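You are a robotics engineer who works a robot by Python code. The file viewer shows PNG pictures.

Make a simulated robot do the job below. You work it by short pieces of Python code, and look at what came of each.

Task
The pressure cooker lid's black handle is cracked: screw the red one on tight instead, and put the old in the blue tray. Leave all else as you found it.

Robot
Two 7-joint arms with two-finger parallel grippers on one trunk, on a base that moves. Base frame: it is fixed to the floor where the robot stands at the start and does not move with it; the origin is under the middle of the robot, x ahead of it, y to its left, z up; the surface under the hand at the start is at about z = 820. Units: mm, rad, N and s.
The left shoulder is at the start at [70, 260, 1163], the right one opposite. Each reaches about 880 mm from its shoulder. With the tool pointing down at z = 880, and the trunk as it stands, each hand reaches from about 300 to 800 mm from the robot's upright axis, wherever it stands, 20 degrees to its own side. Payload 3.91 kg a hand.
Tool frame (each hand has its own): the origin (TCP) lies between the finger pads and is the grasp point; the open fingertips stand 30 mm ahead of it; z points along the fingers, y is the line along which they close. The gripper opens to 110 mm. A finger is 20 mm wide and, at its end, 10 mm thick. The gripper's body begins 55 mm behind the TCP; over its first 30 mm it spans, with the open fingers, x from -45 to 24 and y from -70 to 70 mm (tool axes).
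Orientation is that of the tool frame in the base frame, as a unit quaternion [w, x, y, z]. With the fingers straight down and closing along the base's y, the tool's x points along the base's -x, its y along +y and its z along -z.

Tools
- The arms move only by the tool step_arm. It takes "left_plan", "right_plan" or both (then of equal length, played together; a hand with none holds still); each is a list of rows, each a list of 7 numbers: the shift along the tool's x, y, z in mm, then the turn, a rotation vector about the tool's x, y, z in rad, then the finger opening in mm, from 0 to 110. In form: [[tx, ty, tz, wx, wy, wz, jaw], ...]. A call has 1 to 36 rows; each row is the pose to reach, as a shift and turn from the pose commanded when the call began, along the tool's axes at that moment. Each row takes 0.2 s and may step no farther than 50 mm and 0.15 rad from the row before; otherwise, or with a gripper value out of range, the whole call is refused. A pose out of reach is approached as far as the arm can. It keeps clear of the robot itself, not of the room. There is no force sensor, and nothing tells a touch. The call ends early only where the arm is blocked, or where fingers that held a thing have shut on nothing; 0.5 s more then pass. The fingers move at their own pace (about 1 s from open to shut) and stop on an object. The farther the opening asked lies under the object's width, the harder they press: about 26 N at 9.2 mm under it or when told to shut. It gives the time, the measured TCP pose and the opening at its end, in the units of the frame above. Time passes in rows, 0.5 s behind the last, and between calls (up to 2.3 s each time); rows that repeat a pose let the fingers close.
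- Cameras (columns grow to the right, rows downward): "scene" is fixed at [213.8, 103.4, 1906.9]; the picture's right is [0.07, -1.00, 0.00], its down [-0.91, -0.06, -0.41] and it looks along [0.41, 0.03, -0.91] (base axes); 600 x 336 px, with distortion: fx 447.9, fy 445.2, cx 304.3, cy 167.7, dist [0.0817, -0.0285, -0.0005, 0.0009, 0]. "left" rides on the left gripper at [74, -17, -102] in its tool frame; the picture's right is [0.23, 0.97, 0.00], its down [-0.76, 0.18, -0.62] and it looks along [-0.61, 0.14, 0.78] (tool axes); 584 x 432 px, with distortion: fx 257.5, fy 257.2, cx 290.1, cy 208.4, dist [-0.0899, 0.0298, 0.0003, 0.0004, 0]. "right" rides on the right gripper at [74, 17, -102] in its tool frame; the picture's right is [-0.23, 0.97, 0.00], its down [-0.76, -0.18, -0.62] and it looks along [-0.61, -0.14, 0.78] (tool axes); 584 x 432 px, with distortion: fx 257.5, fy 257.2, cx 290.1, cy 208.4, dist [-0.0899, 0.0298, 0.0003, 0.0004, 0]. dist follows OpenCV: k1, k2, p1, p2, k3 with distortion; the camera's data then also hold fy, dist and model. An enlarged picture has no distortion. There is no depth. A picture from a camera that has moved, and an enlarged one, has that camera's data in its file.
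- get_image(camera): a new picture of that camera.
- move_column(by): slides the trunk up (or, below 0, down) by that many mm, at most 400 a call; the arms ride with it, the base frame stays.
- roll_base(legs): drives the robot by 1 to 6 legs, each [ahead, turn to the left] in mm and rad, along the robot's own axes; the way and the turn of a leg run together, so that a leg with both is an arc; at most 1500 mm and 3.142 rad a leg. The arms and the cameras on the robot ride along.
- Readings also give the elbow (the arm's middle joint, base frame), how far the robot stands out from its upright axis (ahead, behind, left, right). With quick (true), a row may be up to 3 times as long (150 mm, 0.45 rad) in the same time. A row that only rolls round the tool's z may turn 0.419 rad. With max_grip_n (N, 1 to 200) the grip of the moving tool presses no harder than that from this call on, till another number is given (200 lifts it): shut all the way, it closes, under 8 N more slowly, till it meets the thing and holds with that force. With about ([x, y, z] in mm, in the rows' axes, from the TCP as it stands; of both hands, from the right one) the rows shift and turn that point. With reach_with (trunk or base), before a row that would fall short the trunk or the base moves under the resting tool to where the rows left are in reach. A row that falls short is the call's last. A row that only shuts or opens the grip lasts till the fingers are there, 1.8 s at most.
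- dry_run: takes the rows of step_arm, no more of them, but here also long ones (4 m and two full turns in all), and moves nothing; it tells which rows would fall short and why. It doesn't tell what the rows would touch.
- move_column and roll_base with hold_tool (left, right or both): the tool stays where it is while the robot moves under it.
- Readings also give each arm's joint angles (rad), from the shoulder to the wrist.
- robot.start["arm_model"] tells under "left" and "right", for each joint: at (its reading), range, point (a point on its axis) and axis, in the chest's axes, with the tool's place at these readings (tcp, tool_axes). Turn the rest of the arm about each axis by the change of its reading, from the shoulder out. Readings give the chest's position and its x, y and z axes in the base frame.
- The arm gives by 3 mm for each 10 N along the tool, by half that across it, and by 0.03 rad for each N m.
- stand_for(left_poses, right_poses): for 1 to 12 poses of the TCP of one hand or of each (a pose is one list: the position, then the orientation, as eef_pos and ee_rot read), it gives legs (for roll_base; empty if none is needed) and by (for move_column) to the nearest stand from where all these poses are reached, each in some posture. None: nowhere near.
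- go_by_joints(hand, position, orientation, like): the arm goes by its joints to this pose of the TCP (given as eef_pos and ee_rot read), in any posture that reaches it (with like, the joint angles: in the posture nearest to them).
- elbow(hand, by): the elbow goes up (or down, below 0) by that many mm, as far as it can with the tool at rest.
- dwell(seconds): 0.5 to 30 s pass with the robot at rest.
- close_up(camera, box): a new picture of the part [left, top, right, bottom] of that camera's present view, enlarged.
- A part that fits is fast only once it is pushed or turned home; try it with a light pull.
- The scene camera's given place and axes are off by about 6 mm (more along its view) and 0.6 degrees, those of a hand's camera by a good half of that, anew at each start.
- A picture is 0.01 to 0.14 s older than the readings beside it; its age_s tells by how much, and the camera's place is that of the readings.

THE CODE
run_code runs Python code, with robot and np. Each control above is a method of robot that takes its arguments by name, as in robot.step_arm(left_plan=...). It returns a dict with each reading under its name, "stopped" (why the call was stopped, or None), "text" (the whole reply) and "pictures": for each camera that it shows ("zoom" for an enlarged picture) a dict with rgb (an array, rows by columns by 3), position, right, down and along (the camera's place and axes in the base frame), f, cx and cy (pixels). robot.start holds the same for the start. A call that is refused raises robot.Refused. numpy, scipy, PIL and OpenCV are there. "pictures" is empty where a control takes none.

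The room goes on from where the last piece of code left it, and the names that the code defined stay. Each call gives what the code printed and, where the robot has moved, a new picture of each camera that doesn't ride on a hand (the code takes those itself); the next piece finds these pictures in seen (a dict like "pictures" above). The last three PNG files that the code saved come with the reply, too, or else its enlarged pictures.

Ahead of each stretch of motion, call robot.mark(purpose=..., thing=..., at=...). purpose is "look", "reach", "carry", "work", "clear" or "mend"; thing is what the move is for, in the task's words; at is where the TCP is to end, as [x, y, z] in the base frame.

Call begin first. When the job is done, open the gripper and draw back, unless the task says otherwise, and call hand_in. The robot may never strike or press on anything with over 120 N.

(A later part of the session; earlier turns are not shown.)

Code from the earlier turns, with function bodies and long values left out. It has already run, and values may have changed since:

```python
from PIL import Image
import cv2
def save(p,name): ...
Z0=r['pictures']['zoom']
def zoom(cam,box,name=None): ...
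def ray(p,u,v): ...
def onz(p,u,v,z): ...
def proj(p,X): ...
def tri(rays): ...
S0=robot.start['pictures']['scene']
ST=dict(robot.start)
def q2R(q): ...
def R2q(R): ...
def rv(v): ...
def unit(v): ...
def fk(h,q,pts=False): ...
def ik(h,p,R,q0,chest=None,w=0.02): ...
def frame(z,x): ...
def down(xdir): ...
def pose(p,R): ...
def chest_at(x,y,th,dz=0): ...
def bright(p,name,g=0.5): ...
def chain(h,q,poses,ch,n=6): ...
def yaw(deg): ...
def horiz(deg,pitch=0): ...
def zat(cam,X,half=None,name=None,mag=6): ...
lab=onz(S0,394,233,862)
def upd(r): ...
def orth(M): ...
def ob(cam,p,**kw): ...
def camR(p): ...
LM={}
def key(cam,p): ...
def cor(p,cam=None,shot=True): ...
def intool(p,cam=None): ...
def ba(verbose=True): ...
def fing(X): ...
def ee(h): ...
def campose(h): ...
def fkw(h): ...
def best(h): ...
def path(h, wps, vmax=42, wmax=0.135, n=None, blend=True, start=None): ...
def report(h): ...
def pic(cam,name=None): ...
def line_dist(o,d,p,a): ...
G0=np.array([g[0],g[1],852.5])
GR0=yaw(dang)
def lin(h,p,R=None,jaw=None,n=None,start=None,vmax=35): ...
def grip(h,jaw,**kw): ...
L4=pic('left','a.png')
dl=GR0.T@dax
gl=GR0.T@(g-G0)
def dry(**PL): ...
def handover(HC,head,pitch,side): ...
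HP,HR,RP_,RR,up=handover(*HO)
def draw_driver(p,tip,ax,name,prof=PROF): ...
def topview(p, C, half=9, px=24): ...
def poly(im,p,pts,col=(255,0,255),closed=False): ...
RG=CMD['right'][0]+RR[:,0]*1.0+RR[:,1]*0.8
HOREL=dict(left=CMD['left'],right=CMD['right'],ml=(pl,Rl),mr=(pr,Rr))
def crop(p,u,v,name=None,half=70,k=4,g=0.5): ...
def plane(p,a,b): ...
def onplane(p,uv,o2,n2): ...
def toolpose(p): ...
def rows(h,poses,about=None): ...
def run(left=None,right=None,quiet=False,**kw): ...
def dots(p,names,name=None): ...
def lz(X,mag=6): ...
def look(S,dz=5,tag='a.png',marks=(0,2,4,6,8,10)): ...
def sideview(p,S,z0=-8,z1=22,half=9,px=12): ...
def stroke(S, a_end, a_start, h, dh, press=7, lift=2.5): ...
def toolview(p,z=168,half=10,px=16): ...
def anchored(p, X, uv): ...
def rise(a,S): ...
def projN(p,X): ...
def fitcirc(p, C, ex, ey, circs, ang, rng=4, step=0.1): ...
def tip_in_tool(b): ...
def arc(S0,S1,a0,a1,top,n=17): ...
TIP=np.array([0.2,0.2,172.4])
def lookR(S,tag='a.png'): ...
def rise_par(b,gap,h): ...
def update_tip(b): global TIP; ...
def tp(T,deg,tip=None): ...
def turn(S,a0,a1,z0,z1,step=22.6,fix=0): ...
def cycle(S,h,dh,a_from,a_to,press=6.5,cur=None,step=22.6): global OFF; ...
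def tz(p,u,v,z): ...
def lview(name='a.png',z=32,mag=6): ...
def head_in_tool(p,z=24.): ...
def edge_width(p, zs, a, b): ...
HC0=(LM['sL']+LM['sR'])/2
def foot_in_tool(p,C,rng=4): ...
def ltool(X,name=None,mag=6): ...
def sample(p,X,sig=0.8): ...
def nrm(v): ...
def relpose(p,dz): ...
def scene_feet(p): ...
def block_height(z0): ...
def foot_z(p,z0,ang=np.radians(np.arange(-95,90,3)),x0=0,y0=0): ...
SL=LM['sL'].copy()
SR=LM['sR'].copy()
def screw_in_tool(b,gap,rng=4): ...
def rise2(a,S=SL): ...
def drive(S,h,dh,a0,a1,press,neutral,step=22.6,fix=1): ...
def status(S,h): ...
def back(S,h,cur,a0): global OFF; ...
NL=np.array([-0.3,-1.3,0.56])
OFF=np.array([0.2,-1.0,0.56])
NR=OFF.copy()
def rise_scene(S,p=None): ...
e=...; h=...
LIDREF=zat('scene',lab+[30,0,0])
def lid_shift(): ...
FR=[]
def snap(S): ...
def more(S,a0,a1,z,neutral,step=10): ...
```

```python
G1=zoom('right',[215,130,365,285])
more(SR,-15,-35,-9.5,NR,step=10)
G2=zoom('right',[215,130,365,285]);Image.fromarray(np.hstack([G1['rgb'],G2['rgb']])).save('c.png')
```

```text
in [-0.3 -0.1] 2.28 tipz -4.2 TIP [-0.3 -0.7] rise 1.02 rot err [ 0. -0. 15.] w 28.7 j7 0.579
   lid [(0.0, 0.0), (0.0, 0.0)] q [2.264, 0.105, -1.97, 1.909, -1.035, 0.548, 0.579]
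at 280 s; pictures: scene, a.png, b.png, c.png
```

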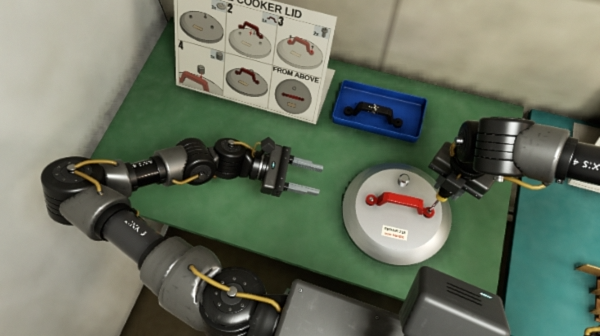

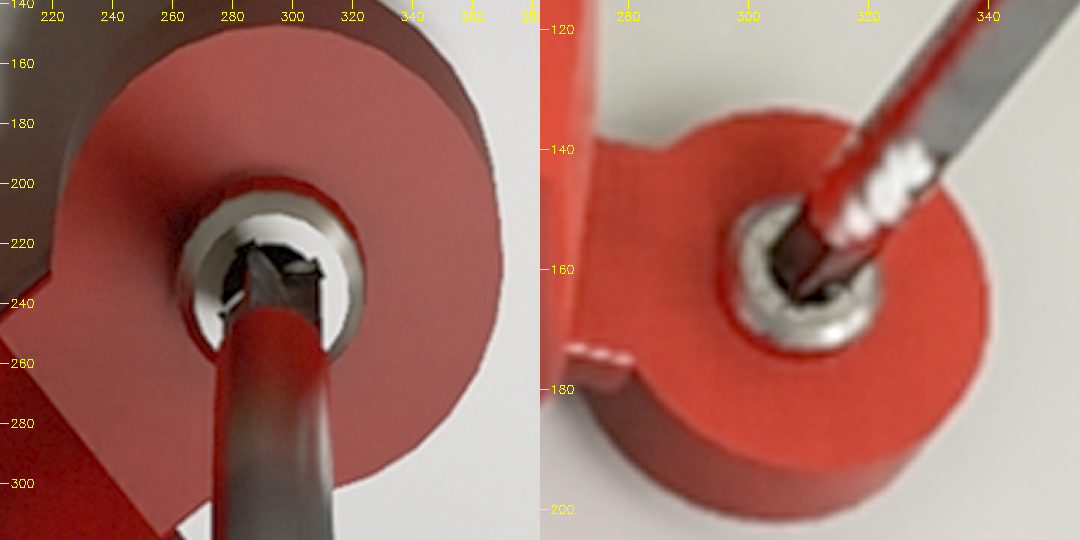

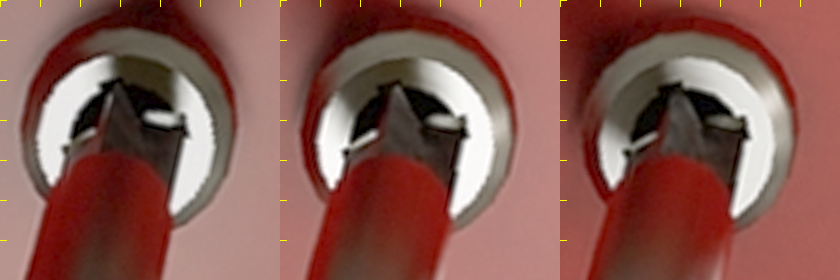

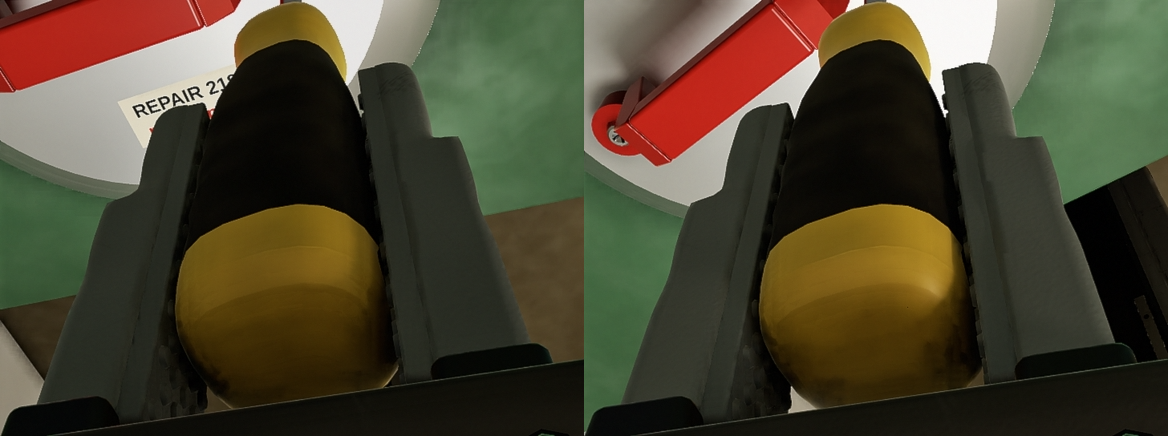

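```python
more(SR,-35,-47,-10,NR,step=6)
G3=zoom('right',[215,130,365,285]);Image.fromarray(np.hstack([G2['rgb'],G3['rgb']])).save('c.png')
```

```text
in [-0.4  0. ] 2.28 tipz -4.1 TIP [-0.3 -0.5] rise 1.14 rot err [-2.  0. 19.] w 28.9 j7 0.778
   lid [(0.0, 0.0), (0.0, 0.0)] q [2.248, 0.106, -1.948, 1.904, -1.065, 0.543, 0.778]
at 281 s; pictures: scene, a.png, b.png, c.png
```

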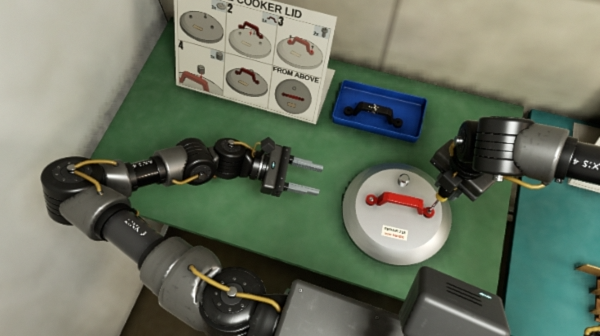

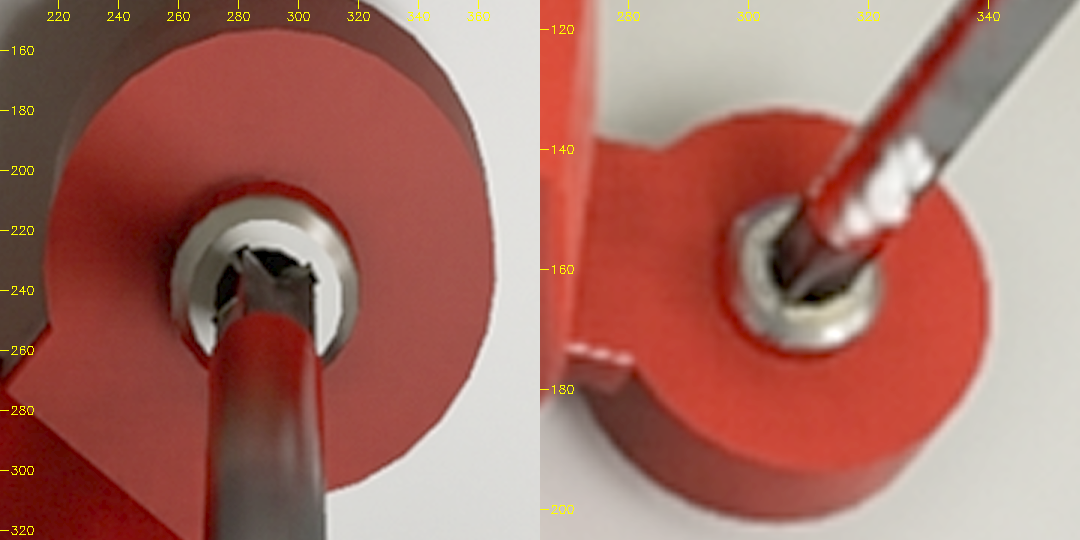

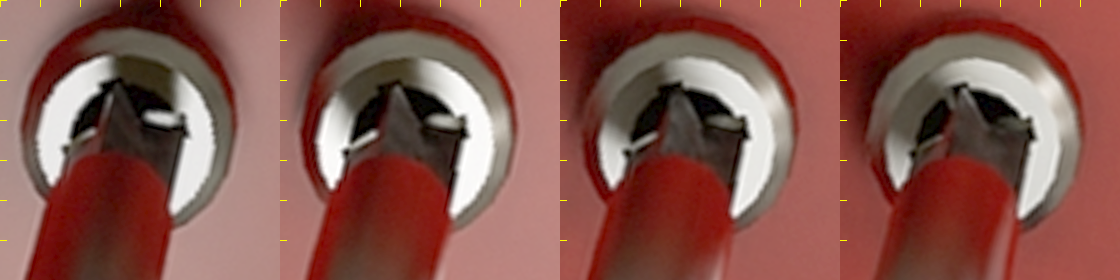

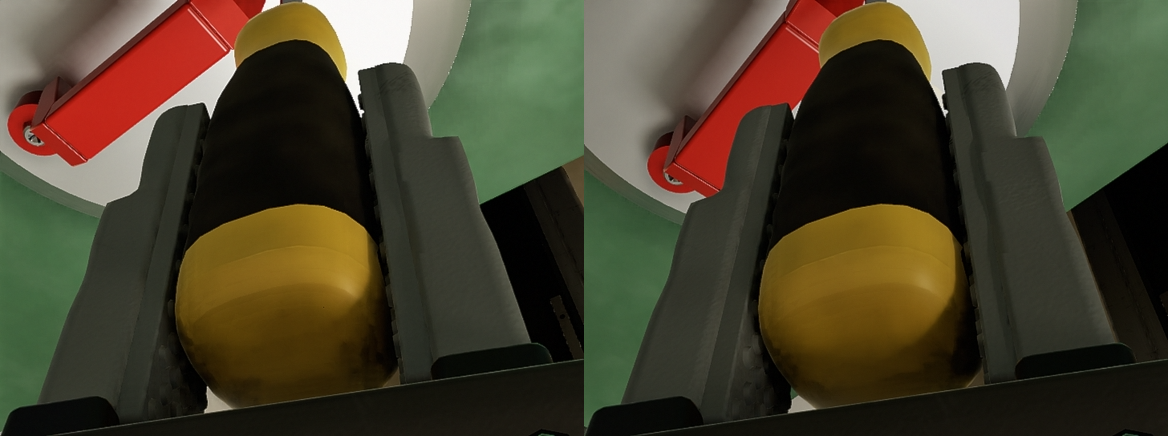

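```python
more(SR,-47,-61,-10,NR,step=7)
G4=zoom('right',[215,130,365,285]);Image.fromarray(np.hstack([G3['rgb'],G4['rgb']])).save('c.png')
```

```text
in [-0.6 -0.3] 2.22 tipz -4.4 TIP [-0.1  0.4] rise 1.65 rot err [-7. -3. 23.] w 29.4 j7 1.016
   lid [(0.0, 0.0), (0.0, -0.4)] q [2.231, 0.105, -1.918, 1.901, -1.103, 0.531, 1.016]
at 282 s; pictures: scene, a.png, b.png, c.png
```

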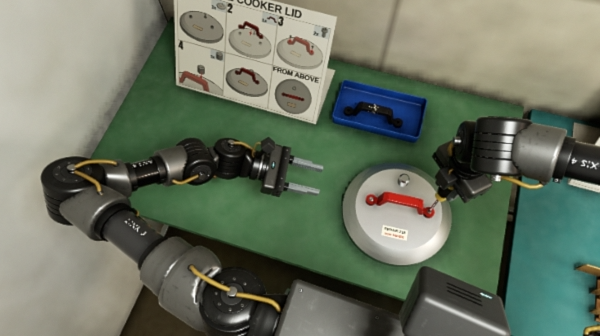

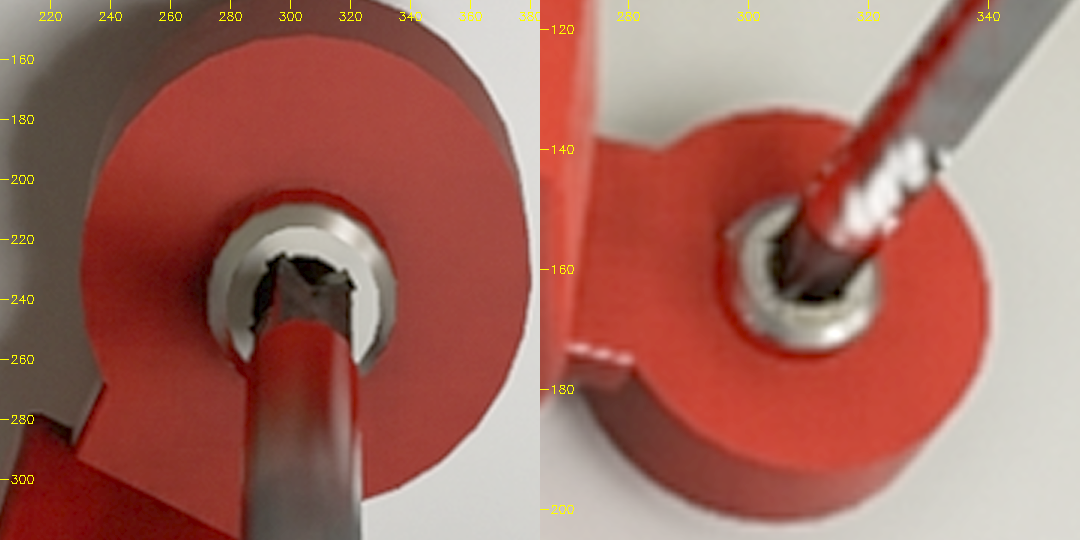

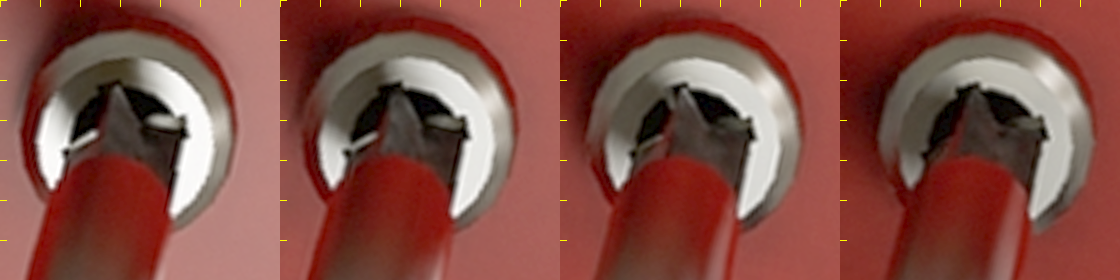

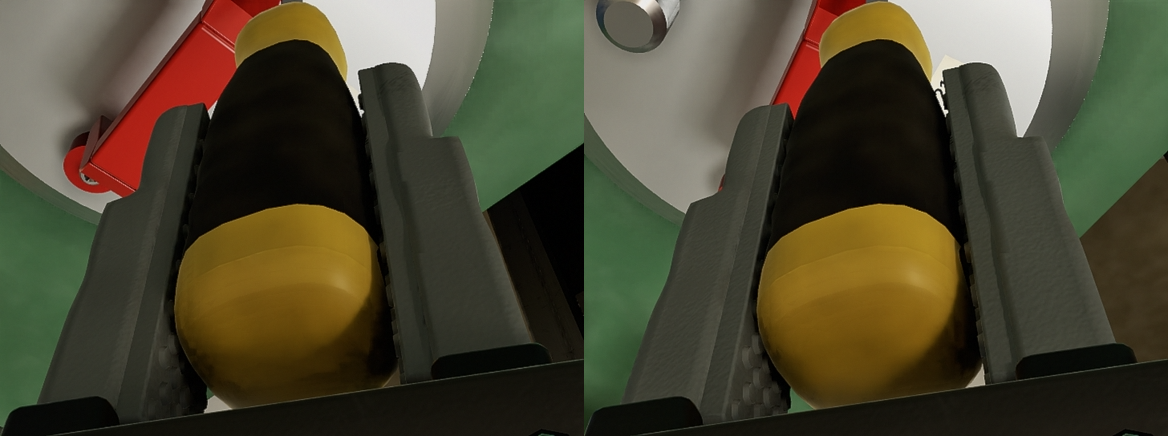

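```python
more(SR,-61,-73,-10,NR,step=6)
G5=zoom('right',[215,130,365,285]);Image.fromarray(np.hstack([G4['rgb'],G5['rgb']])).save('c.png')
```

```text
in [-0.8 -0.2] 2.25 tipz -4.6 TIP [0.4 0.7] rise 1.4 rot err [-9. -5. 31.] w 29.5 j7 1.216
   lid [(0.0, 0.0), (0.0, -0.4)] q [2.225, 0.106, -1.913, 1.901, -1.11, 0.525, 1.216]
at 283 s; pictures: scene, a.png, b.png, c.png
```

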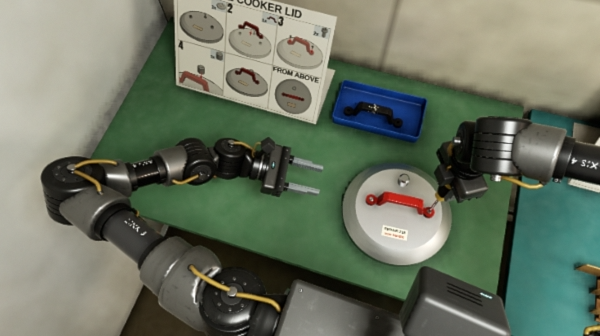

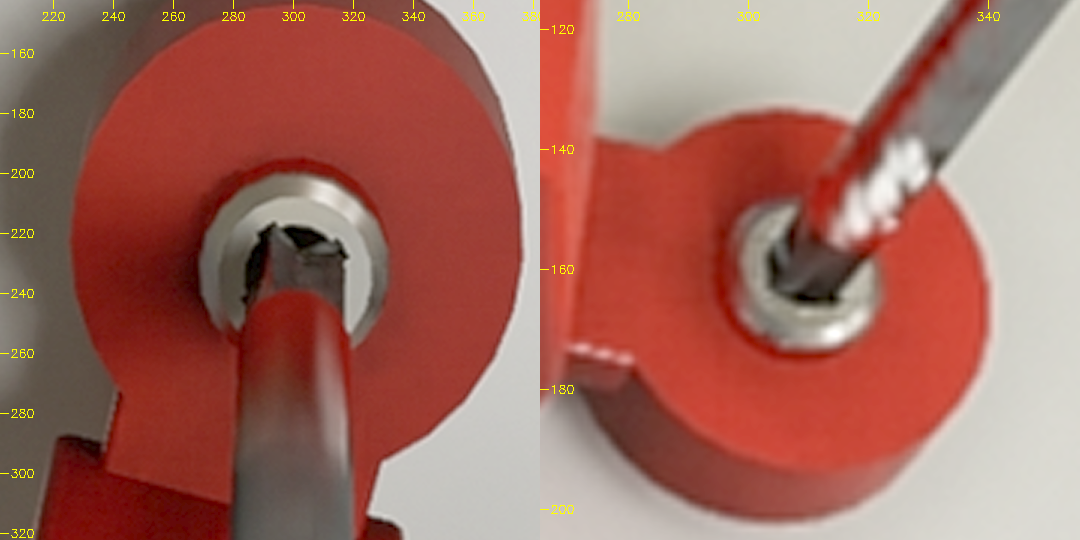

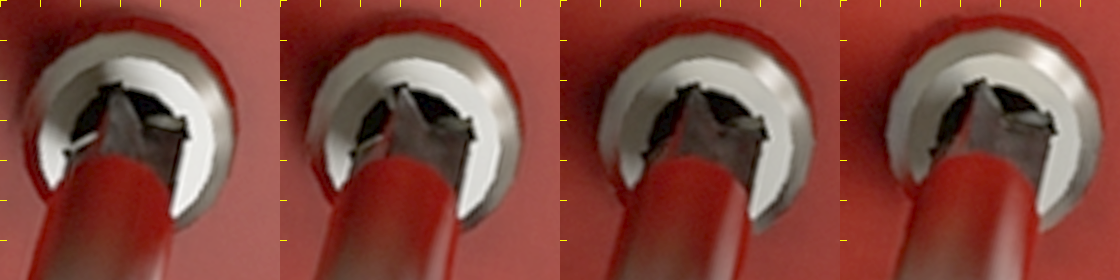

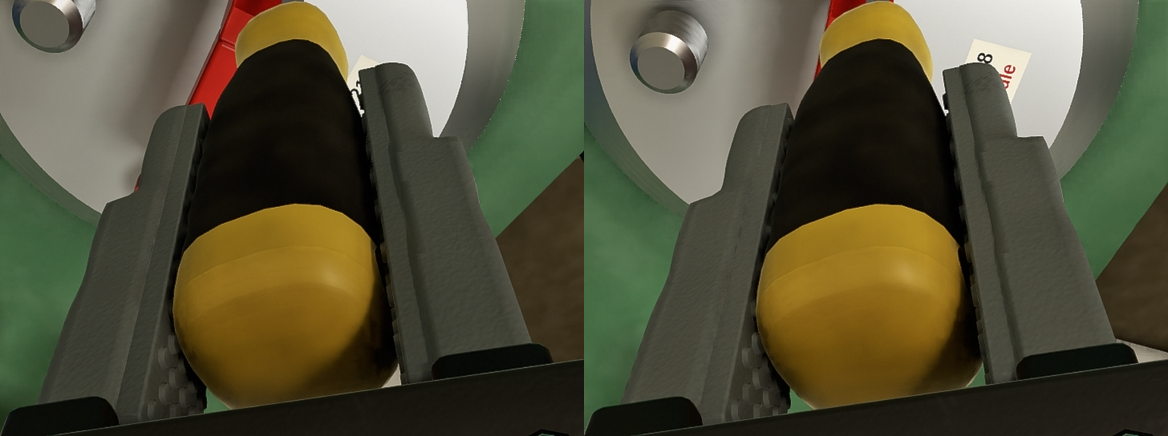

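```python
OFFR=OFF.copy();OFF=NR.copy()
P0=[tp(SR+[0,0,-7],-69),tp(SR+[0,0,4],-69)]
OFF=np.array([-0.3,-2.8,0.56])
PRt=P0+arc(SR+[0,0,4],SL+[0,0,3],-69,144,953,n=14)
t=dry(right=PRt);print(t)
if t.startswith('every'):
    robot.mark(purpose='reach',thing='left screw of the red handle',at=PRt[-1][0].tolist())
    run(right=PRt,about=TIP.tolist(),quick=True)
    b=lookR(SL+[0,0,0.5]);update_tip(b);X,q=screw_in_tool(b,2.8,6);print(TIP,X-TIP,q,lid_shift())
    a=lz(SL+[0,0,5]);crop(a,292,245,'c.png',half=90,k=3,g=.6);print(rise2(a))
```

```text
every row is in reach
right [ 594.3  -29.4 1061.6] err [ 0.4  1.2 -0.5] [-0.4  1.4  4.6] w 29.4 q [2.386, -0.272, -2.075, 1.618, -0.757, 0.744, -2.346]
[  0.066   0.581 172.4  ] [1.  0.3 2.8] 2.83 [(0.0, 0.0), (0.0, -0.4)]
(0.62, 0.25, 0.88, 'foot', 0.08, 0.25, 1.0)
at 287 s; pictures: scene, a.png, c.png
```

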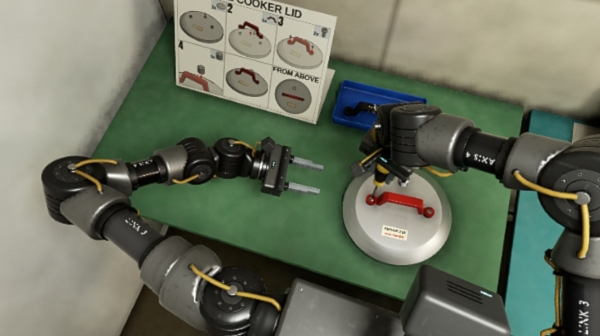

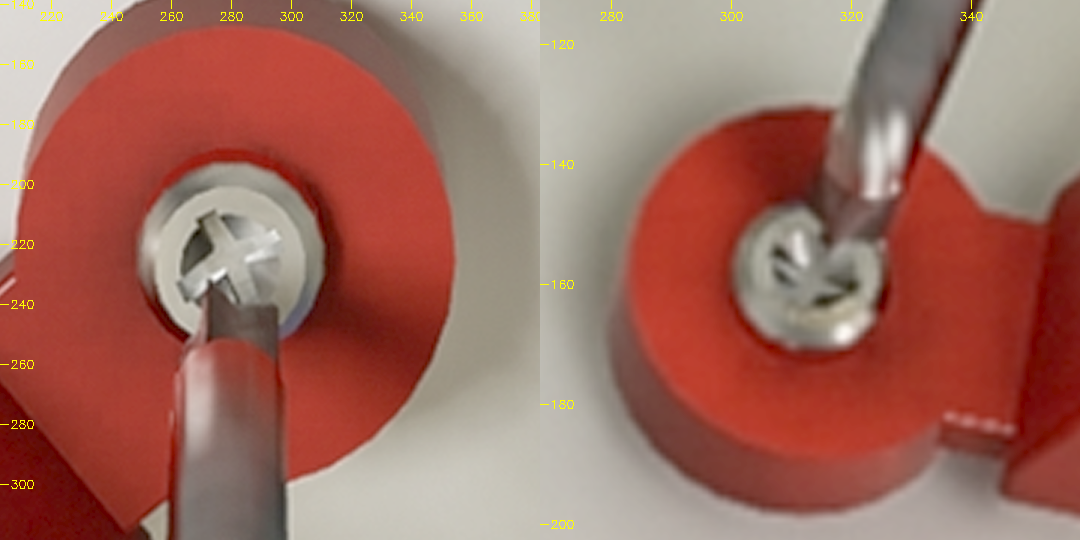

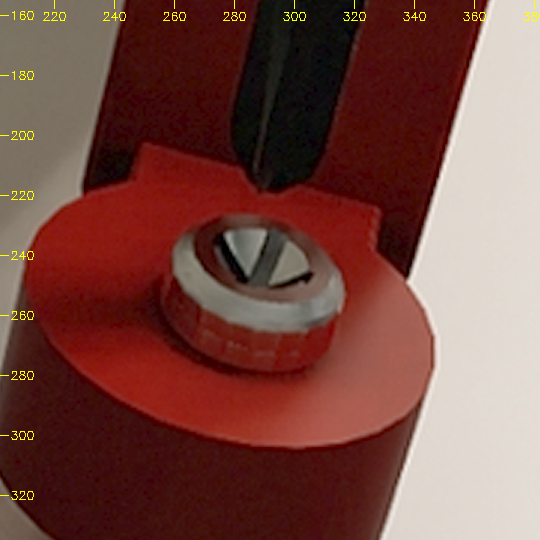

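```python
OFF=OFF+0.8*yaw(144)@np.array([1.0,0.3,0]);FR.clear()
robot.mark(purpose='work',thing='left screw of the red handle',at=tp(SL+[0,0,-10],-70)[0].tolist())
drive(SL,0.55,-1.0,144,-40,9,NL,step=17,fix=0);snap(SL)
```

```text
in [-1.1 -0.3] 2.43 tipz -4.6 TIP [0.5 0.4] rise 3.44 rot err [-8.  1. 15.] w 29.4 j7 0.668
   side (0.2, 0.25, 0.88, 'foot', -0.83, -0.08, 1.0)
   lid [(0.0, 0.0), (0.0, -0.4)] q [2.171, -0.241, -1.801, 1.536, -1.21, 0.595, 0.668]
at 290 s; pictures: scene, a.png, c.png, b.png
```

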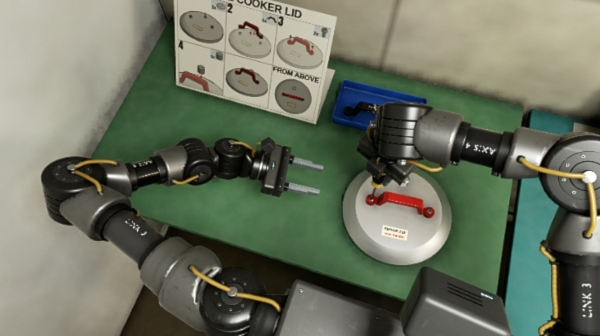

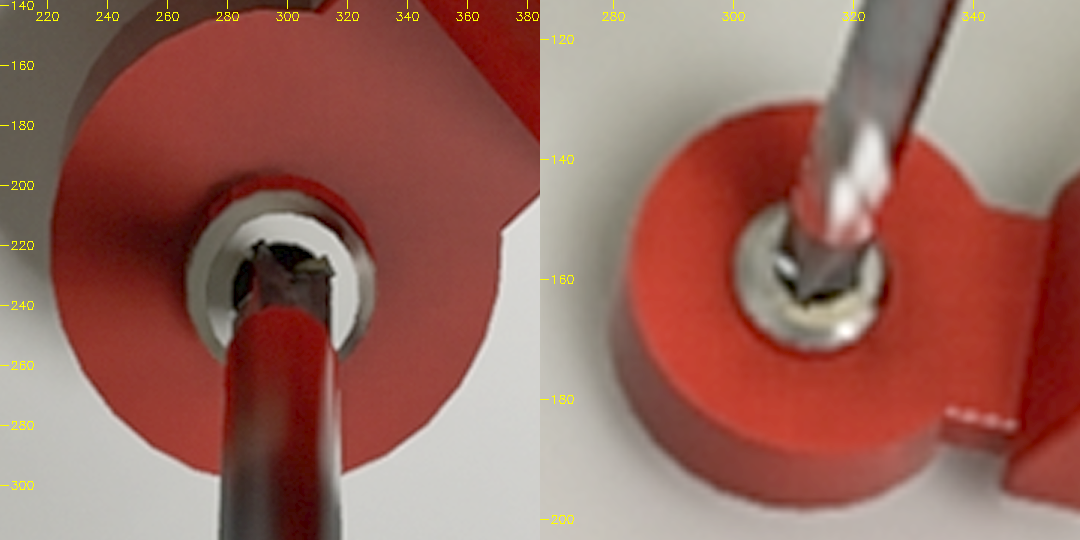

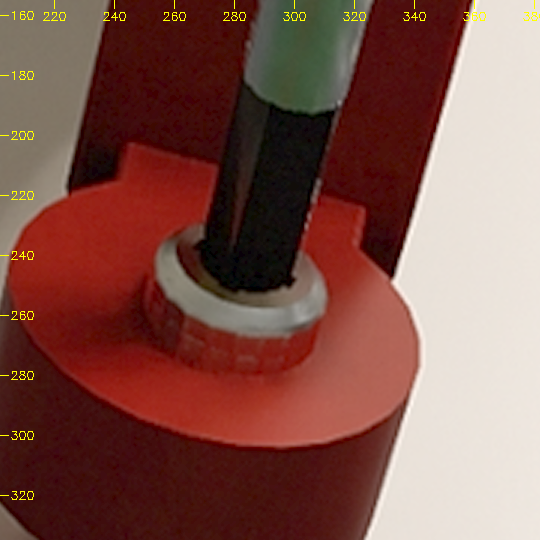

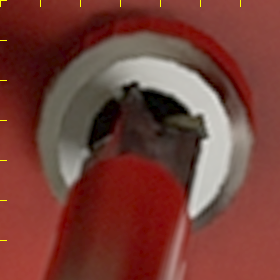

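```python
more(SL,-40,-76,-10.3,NL,step=9)
```

```text
Traceback (most recent call last):
  File "code113", line 2, in <module>
    more(SL,-40,-76,-10.3,NL,step=9)
    ~~~~^^^^^^^^^^^^^^^^^^^^^^^^^^^^
  File "code105", line 13, in more
    d=(np.array(neutral)-OFF)*[1,1,0];run(right=[(p+d,R,j) for p,R,j in turn(S,a0,a1,z,z,step=step)],about=TIP.tolist(),quiet=True);status(S,0);snap(S)
                                                                                                                                    ~~~~~~^^^^^
  File "code99", line 15, in status
    b=lookR(S+[0,0,h],'a.png');update_tip(b);X,q=screw_in_tool(b,-3);p,R=best('right');tz_=(p+R@TIP)[2]-S[2]
                               ~~~~~~~~~~^^^
  File "code52", line 5, in update_tip
    if np.linalg.norm(T-TIP)>2.5: raise RuntimeError(f'tip moved {T}')
                                  ^^^^^^^^^^^^^^^^^^^^^^^^^^^^^^^^^^^^
RuntimeError: tip moved [ 20.915   4.886 172.4  ]
at 291 s; pictures: scene, a.png
```

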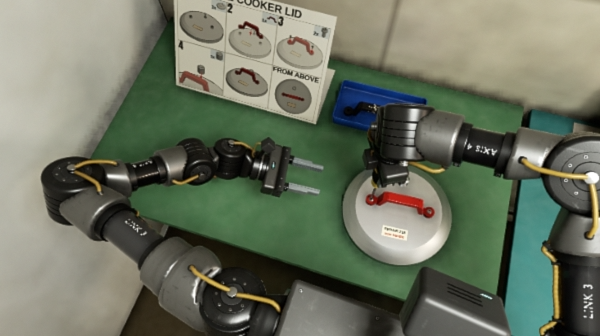

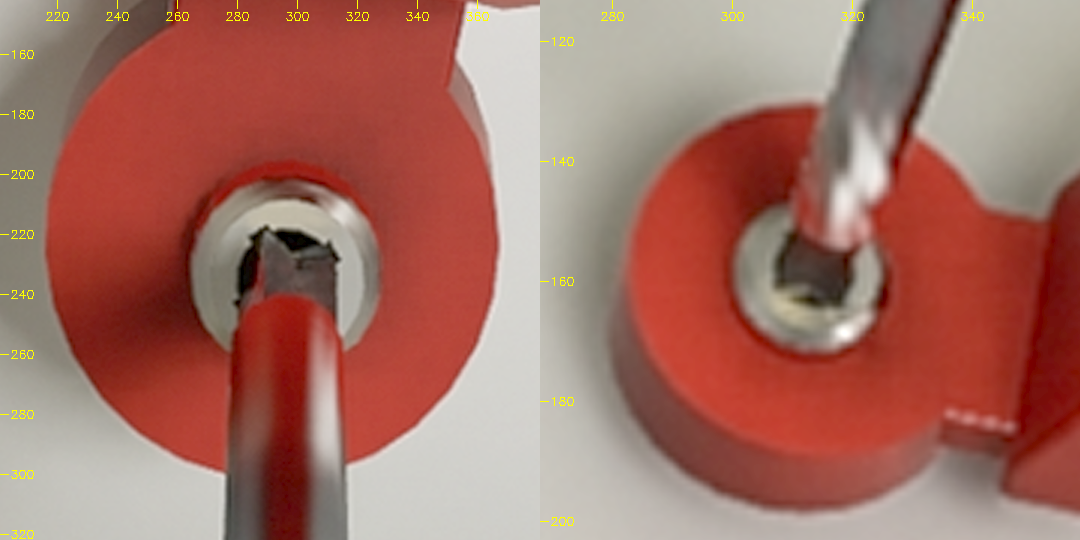

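```python
report('right');snap(SL);a=lz(SL+[0,0,5]);crop(a,292,245,'a.png',half=90,k=3,g=.6);print(rise2(a))
G6=zoom('right',[215,130,365,285]);Image.fromarray(np.hstack([G5['rgb'],G6['rgb']])).save('c.png')
```

```text
right [ 592.9  -25.6 1054.4] err [-1.4  2.2  5.6] [-2.7 -3.9 25.5] w 29.5 q [2.18, -0.236, -1.813, 1.552, -1.182, 0.595, 1.302]
   lid [(0.0, 0.0), (0.0, -0.4)] q [2.18, -0.236, -1.813, 1.552, -1.182, 0.595, 1.302]
(0.12, 0.25, 0.87, 'foot', -1.25, -0.42, 1.0)
at 291 s; pictures: b.png, a.png, c.png
```

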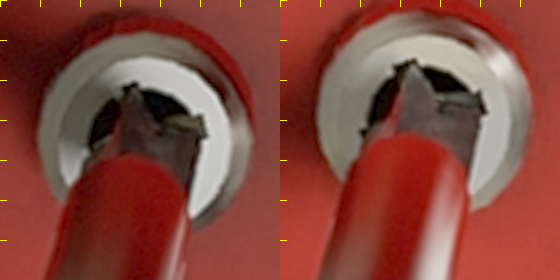

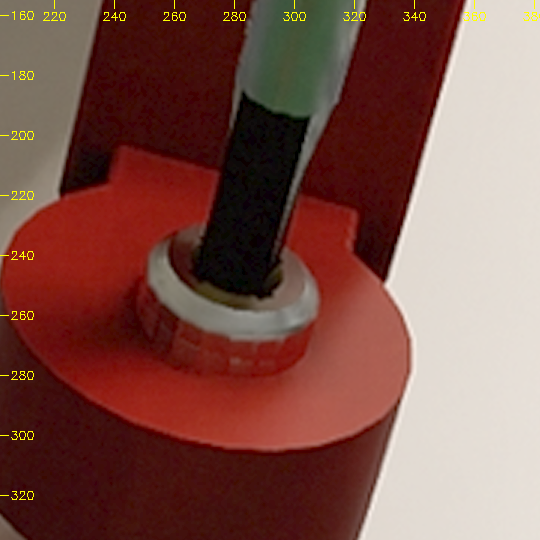

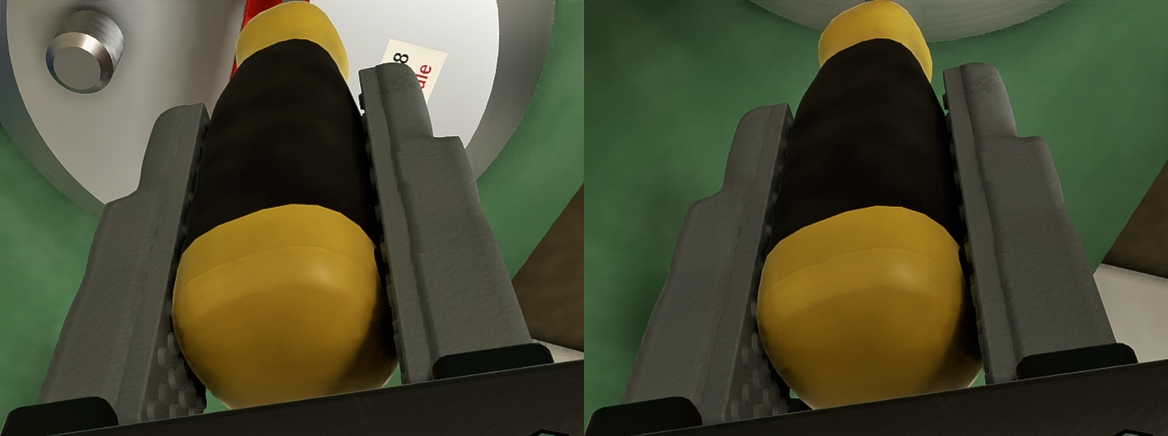

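```python
d=(NL-OFF)*[1,1,0];run(right=[(p+d,R,j) for p,R,j in turn(SL,-76,-83,-10.3,-10.3,step=7)],about=TIP.tolist());snap(SL)
b=zat('right',SL);X,q=screw_in_tool(b,-3);print(X,q)
```

```text
right [ 592.9  -24.4 1053.9] err [-1.4  3.4  5.1] [-3.8 -7.3 28.9] w 29.3 q [2.169, -0.236, -1.794, 1.548, -1.208, 0.581, 1.415]
   lid [(0.0, 0.0), (0.0, -0.8)] q [2.169, -0.236, -1.794, 1.548, -1.208, 0.581, 1.415]
[  1.185  -0.027 169.4  ] 2.0
at 292 s; pictures: scene, b.png
```

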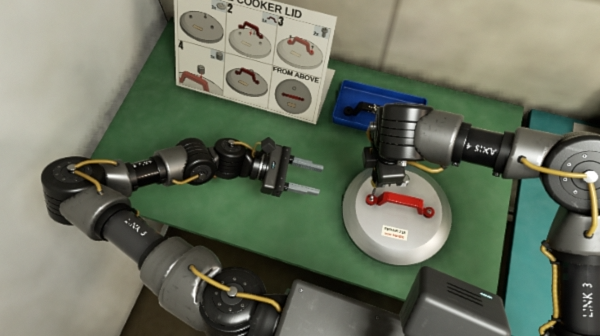

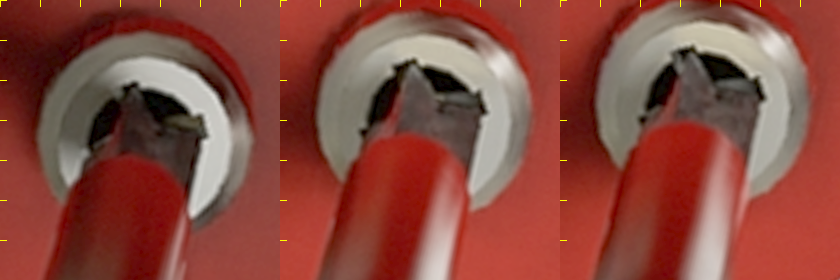

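```python
OFF=NL.copy()
P0=[tp(SL+[0,0,-7],-79),tp(SL+[0,0,4],-79)]
PRt=P0+path('right',[tp(SL+[0,3,22],-84),(RG,RR,0)],start=P0[-1][:2])
pL,RL=HOREL['left'];PRE=pL-RL[:,2]*55
PLf=[(p,R,50.) for p,R,j in path('left',[(PRE,RL,50)],n=9)];PLf+=[PLf[-1]]*(len(PRt)-len(PLf))
for (p,R,j),(p2,R2,j2) in zip(PLf,PRt):
    t=p2+R2@TIP;f=p+R[:,2]*30;print(f.round(0),t.round(0),np.linalg.norm(np.cross(f-t,R2[:,2])).round(0))
print(dry(left=PLf+lin('left',pL,start=PLf[-1]),right=PRt))
```

```text
[610.  94. 950.] [594. -28. 880.] 124.0
[612.  91. 965.] [594. -28. 891.] 121.0
[613.  89. 979.] [594. -26. 903.] 116.0
[614.  85. 994.] [591. -19. 909.] 108.0
[ 615.   83. 1009.] [588. -10. 909.] 101.0
[ 617.   80. 1024.] [586.  -1. 910.] 93.0
[ 618.   77. 1038.] [585.   9. 912.] 87.0
[ 619.   74. 1053.] [585.  19. 913.] 82.0
[ 620.   73. 1061.] [585.  30. 915.] 77.0
[ 620.   73. 1061.] [587.  40. 918.] 72.0
[ 620.   73. 1061.] [590.  51. 920.] 67.0
[ 620.   73. 1061.] [593.  61. 923.] 62.0
[ 620.   73. 1061.] [598.  71. 926.] 57.0
[ 620.   73. 1061.] [604.  81. 929.] 52.0
[ 620.   73. 1061.] [611.  90. 931.] 47.0
[ 620.   73. 1061.] [614.  94. 933.] 45.0
every row is in reach
at 292 s; pictures: scene
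```

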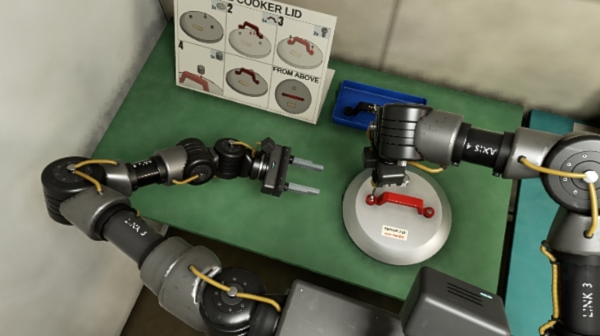

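```python
robot.mark(purpose='carry',thing='screwdriver',at=RG.tolist())
PLf2=[(p,R,50.) for p,R,j in path('left',[(PRE,RL,50)],n=14)];PLf2+=lin('left',pL,start=PLf2[-1],n=5)
run(left=PLf2,right=PRt)
pl,Rl=best('left');pr,Rr=best('right');print('collar in left',Rl.T@(pr+Rr@np.array([0.4,0.1,55.])-pl),'wanted',gl)
pic('left','a.png');pic('right','b.png');RF=zat('right',HC0,name='c.png',mag=3)
```

```text
left [ 621.8   53.8 1046.5] err [-0.7  1.3 -0.2] [-4.9 -0.  -2. ] w 49.7 q [1.719, 1.164, -1.625, 2.409, -0.597, -0.002, -1.447]
right [ 627.2    9.9 1082.2] err [0.3 1.2 0. ] [ 4.   1.8 -2.9] w 29.2 q [1.854, -0.035, -1.45, 1.463, -1.185, 0.468, 2.864]
collar in left [-0.839  1.104 20.267] wanted [ 0.     0.    21.191]
at 296 s; pictures: scene, a.png, b.png, c.png
```

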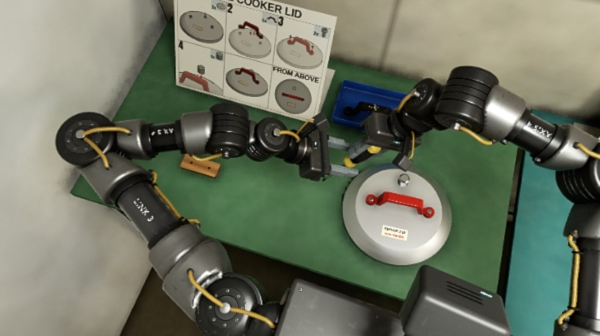

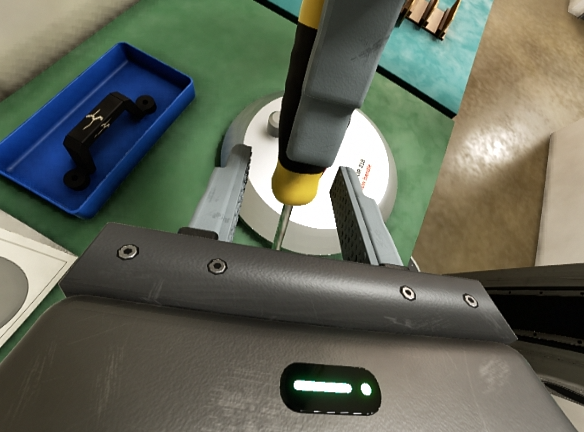

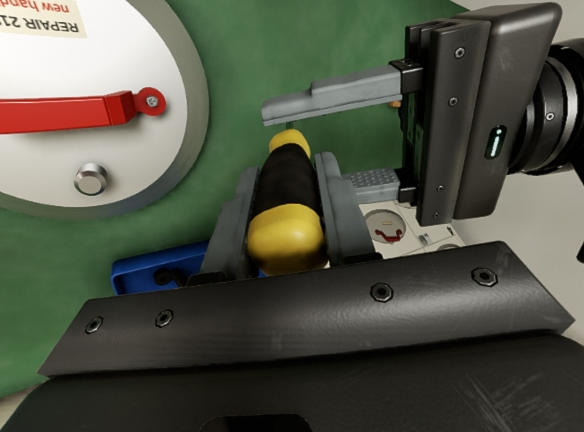

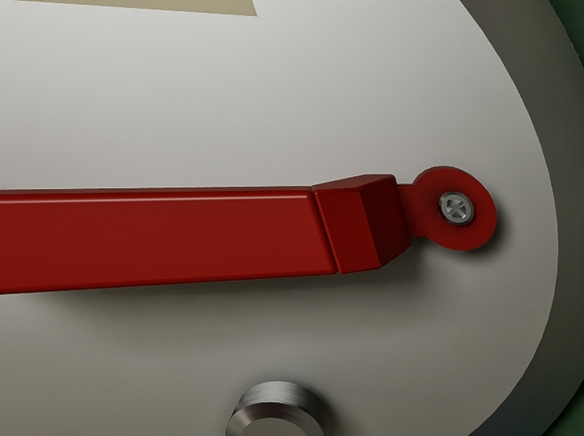

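```python
pL2=pL+RL[:,1]*1.0
run(left=[(pL2,RL,44.),(pL2,RL,0.)],max_grip_n=200)
if 23<ST['left_width']<29:
    grip('right',58)
    REND=np.array([560,-330,1170.])
    PRt=path('right',[(RG+up*85,RR,58),(REND,yaw(-172),70)],n=15)
    PLf=[(pL2,RL,0.)]*3+path('left',[(G0+[0,0,85],GR0,0),(G0+[0,0,12],GR0,0)],n=16)
    print([int((p+R@(gl-116*dl))[2]) for p,R,j in PLf]);print([round(float((p-RG)@up)) for p,R,j in PRt[:5]],[round(float(np.linalg.norm(np.cross(p-RG,up)))) for p,R,j in PRt[:5]]);print(dry(left=PLf,right=PRt))
pic('left','a.png');
```

```text
left [ 621.1   53.  1046.3] err [-0.5  0.6 -0.4] [-2.8  1.6 -4.3] w 26.7 q [1.719, 1.162, -1.623, 2.412, -0.599, -0.003, -1.443]
right [ 626.1   10.4 1081.9] err [-0.8  1.7 -0.2] [-4.5  1.9 -2.2] w 58.1 q [1.857, -0.042, -1.452, 1.461, -1.19, 0.468, 2.866]
[934, 934, 934, 931, 926, 922, 919, 917, 915, 914, 913, 912, 912, 911, 911, 910, 895, 856, 836]
[15, 41, 68, 90, 105] [0, 0, 1, 13, 34]
every row is in reach
at 298 s; pictures: scene, a.png
```

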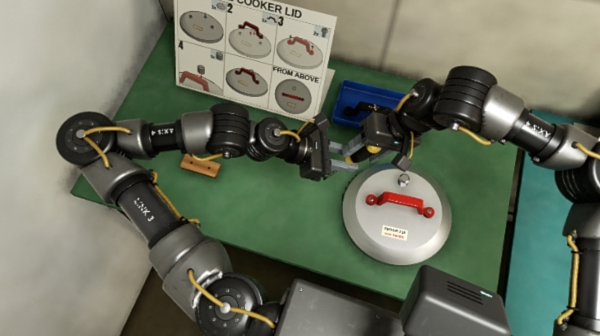

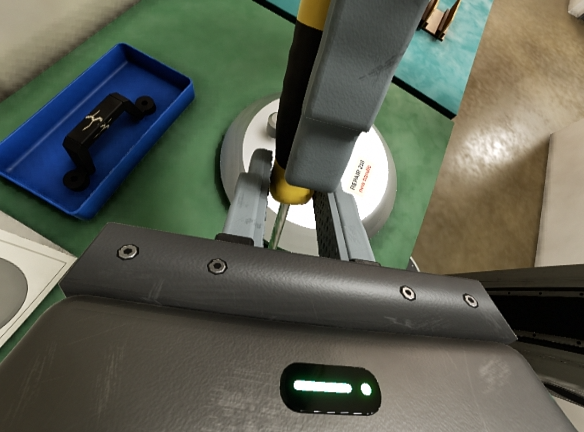

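```python
robot.mark(purpose='carry',thing='screwdriver',at=G0.tolist())
run(left=PLf,right=PRt)
L50=pic('left');Image.fromarray(np.hstack([L4['rgb'],L50['rgb']])).save('a.png')
S50=zat('scene',LM['db']+[30,0,0]);pl,Rl=best('left');draw_driver(cor(S50),pl+Rl@(gl-116*dl),Rl@dl,'b.png',[(0,.5),(15.8,3),(100,3)])
```

```text
left [671.3 296.  862.7] err [-0.8  1.6 -1.8] [-3.4 -1.4 -0. ] w 26.7 q [1.887, 1.084, -2.161, 2.047, -1.227, -0.009, -0.248]
right [ 558.6 -329.  1171. ] err [-1.4  1.   1. ] [-1.5  0.6 -1.1] w 68.0 q [2.527, 0.403, -2.138, 1.833, -1.234, 0.798, 2.484]
at 303 s; pictures: scene, a.png, b.png
```

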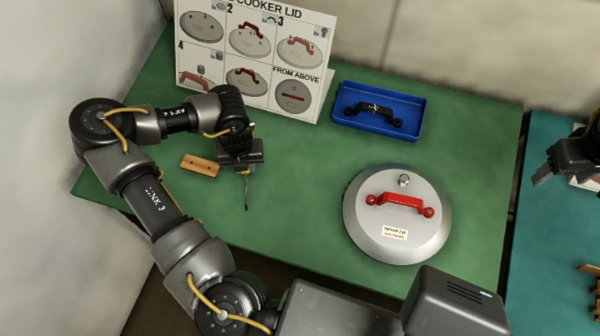

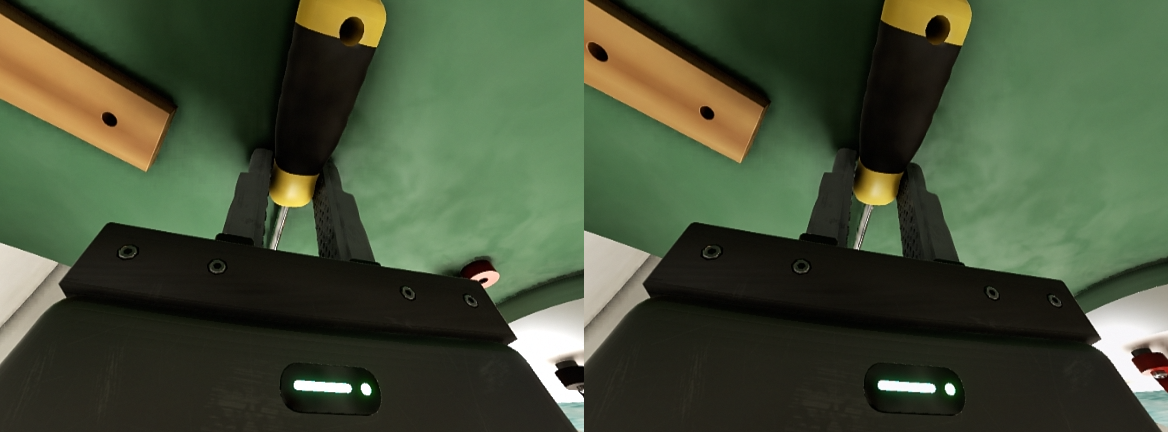

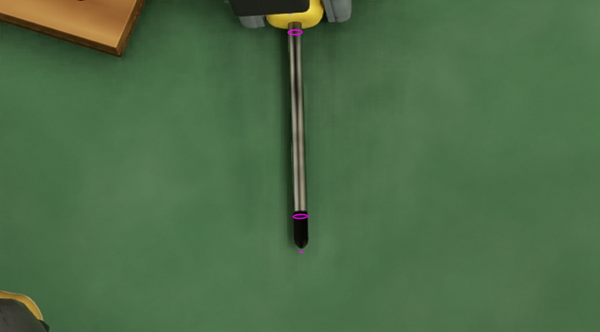

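```python
GD=G0+[0.4,-0.8,0.3]
run(left=lin('left',GD,n=3)+[(GD,GR0,60.)])
LEND=np.array([640,330,1010.])
robot.mark(purpose='clear',thing='screwdriver',at=LEND.tolist())
P=path('left',[(GD+[0,0,70],GR0,60),(LEND,GR0,70)]);t=dry(left=P);print(t)
if t.startswith('every'): run(left=P)
SF=pic('scene');Image.fromarray(np.vstack([S0['rgb'],SF['rgb']])).save('a.png')
F1=zat('scene',lab+[45,0,0],mag=4);dots(F1,['sL','sR','l1','l2','l3','l4','wt'],'b.png')
F2=zoom('scene',[165,60,445,230],'c.png')
```

```text
left [672.6 294.5 852.8] err [ 0.1  0.9 -0. ] [-4.2 -0.4  0.4] w 59.4 q [1.857, 1.077, -2.162, 2.033, -1.206, -0.026, -0.253]
every row is in reach
left [ 638.8  332.3 1010. ] err [-1.2  2.3 -0. ] [-1.8 -1.   0.7] w 68.8 q [2.501, 1.159, -2.346, 2.196, -1.463, 0.328, -0.248]
at 306 s; pictures: scene, a.png, b.png, c.png
```

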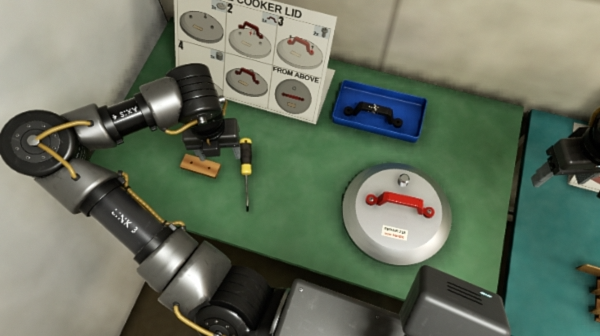

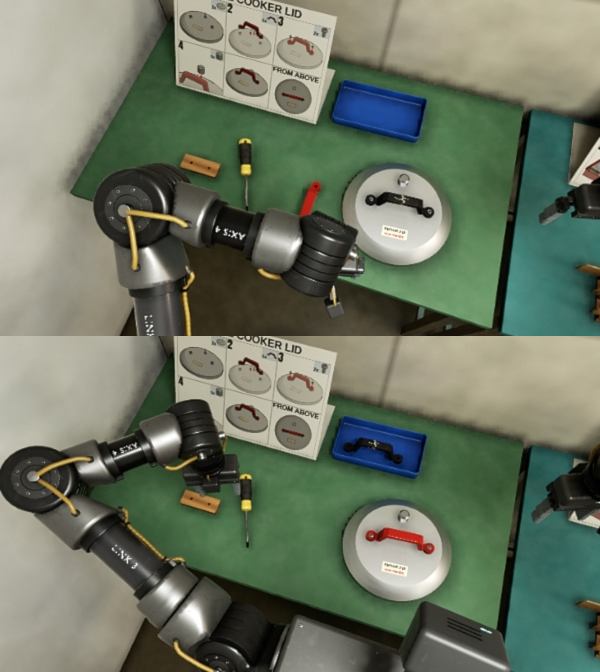

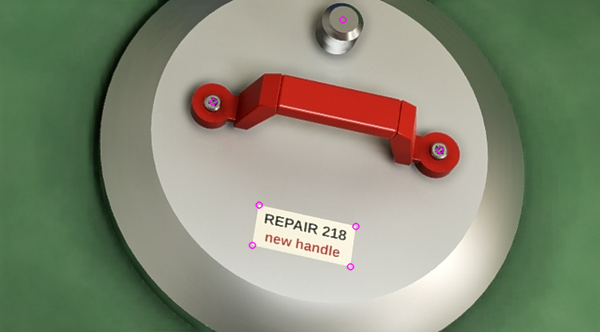

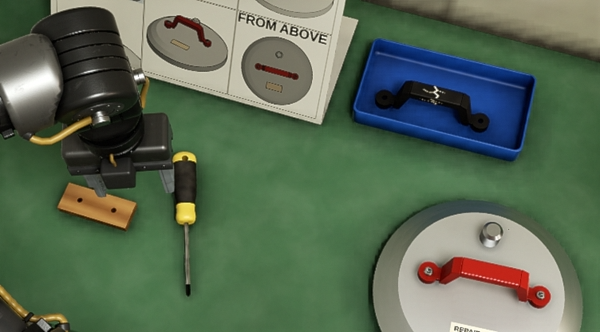

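```python
print('R now/original',rise_scene(SR),rise_scene(SR,Z0),'L',rise_scene(SL),rise_scene(SL,Z0))
zat('right',SR,name='a.png');zat('left',SL,name='b.png');
```

```text
R now/original -0.15 -0.25 L -0.0 0.3
at 306 s; pictures: a.png, b.png
```

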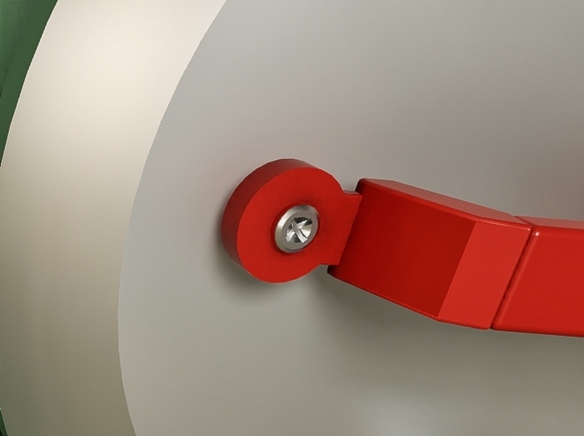

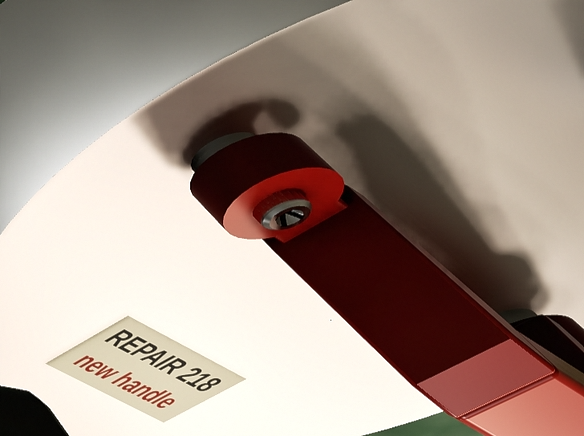

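Request:
hand_in()

```text
Handed in.
```

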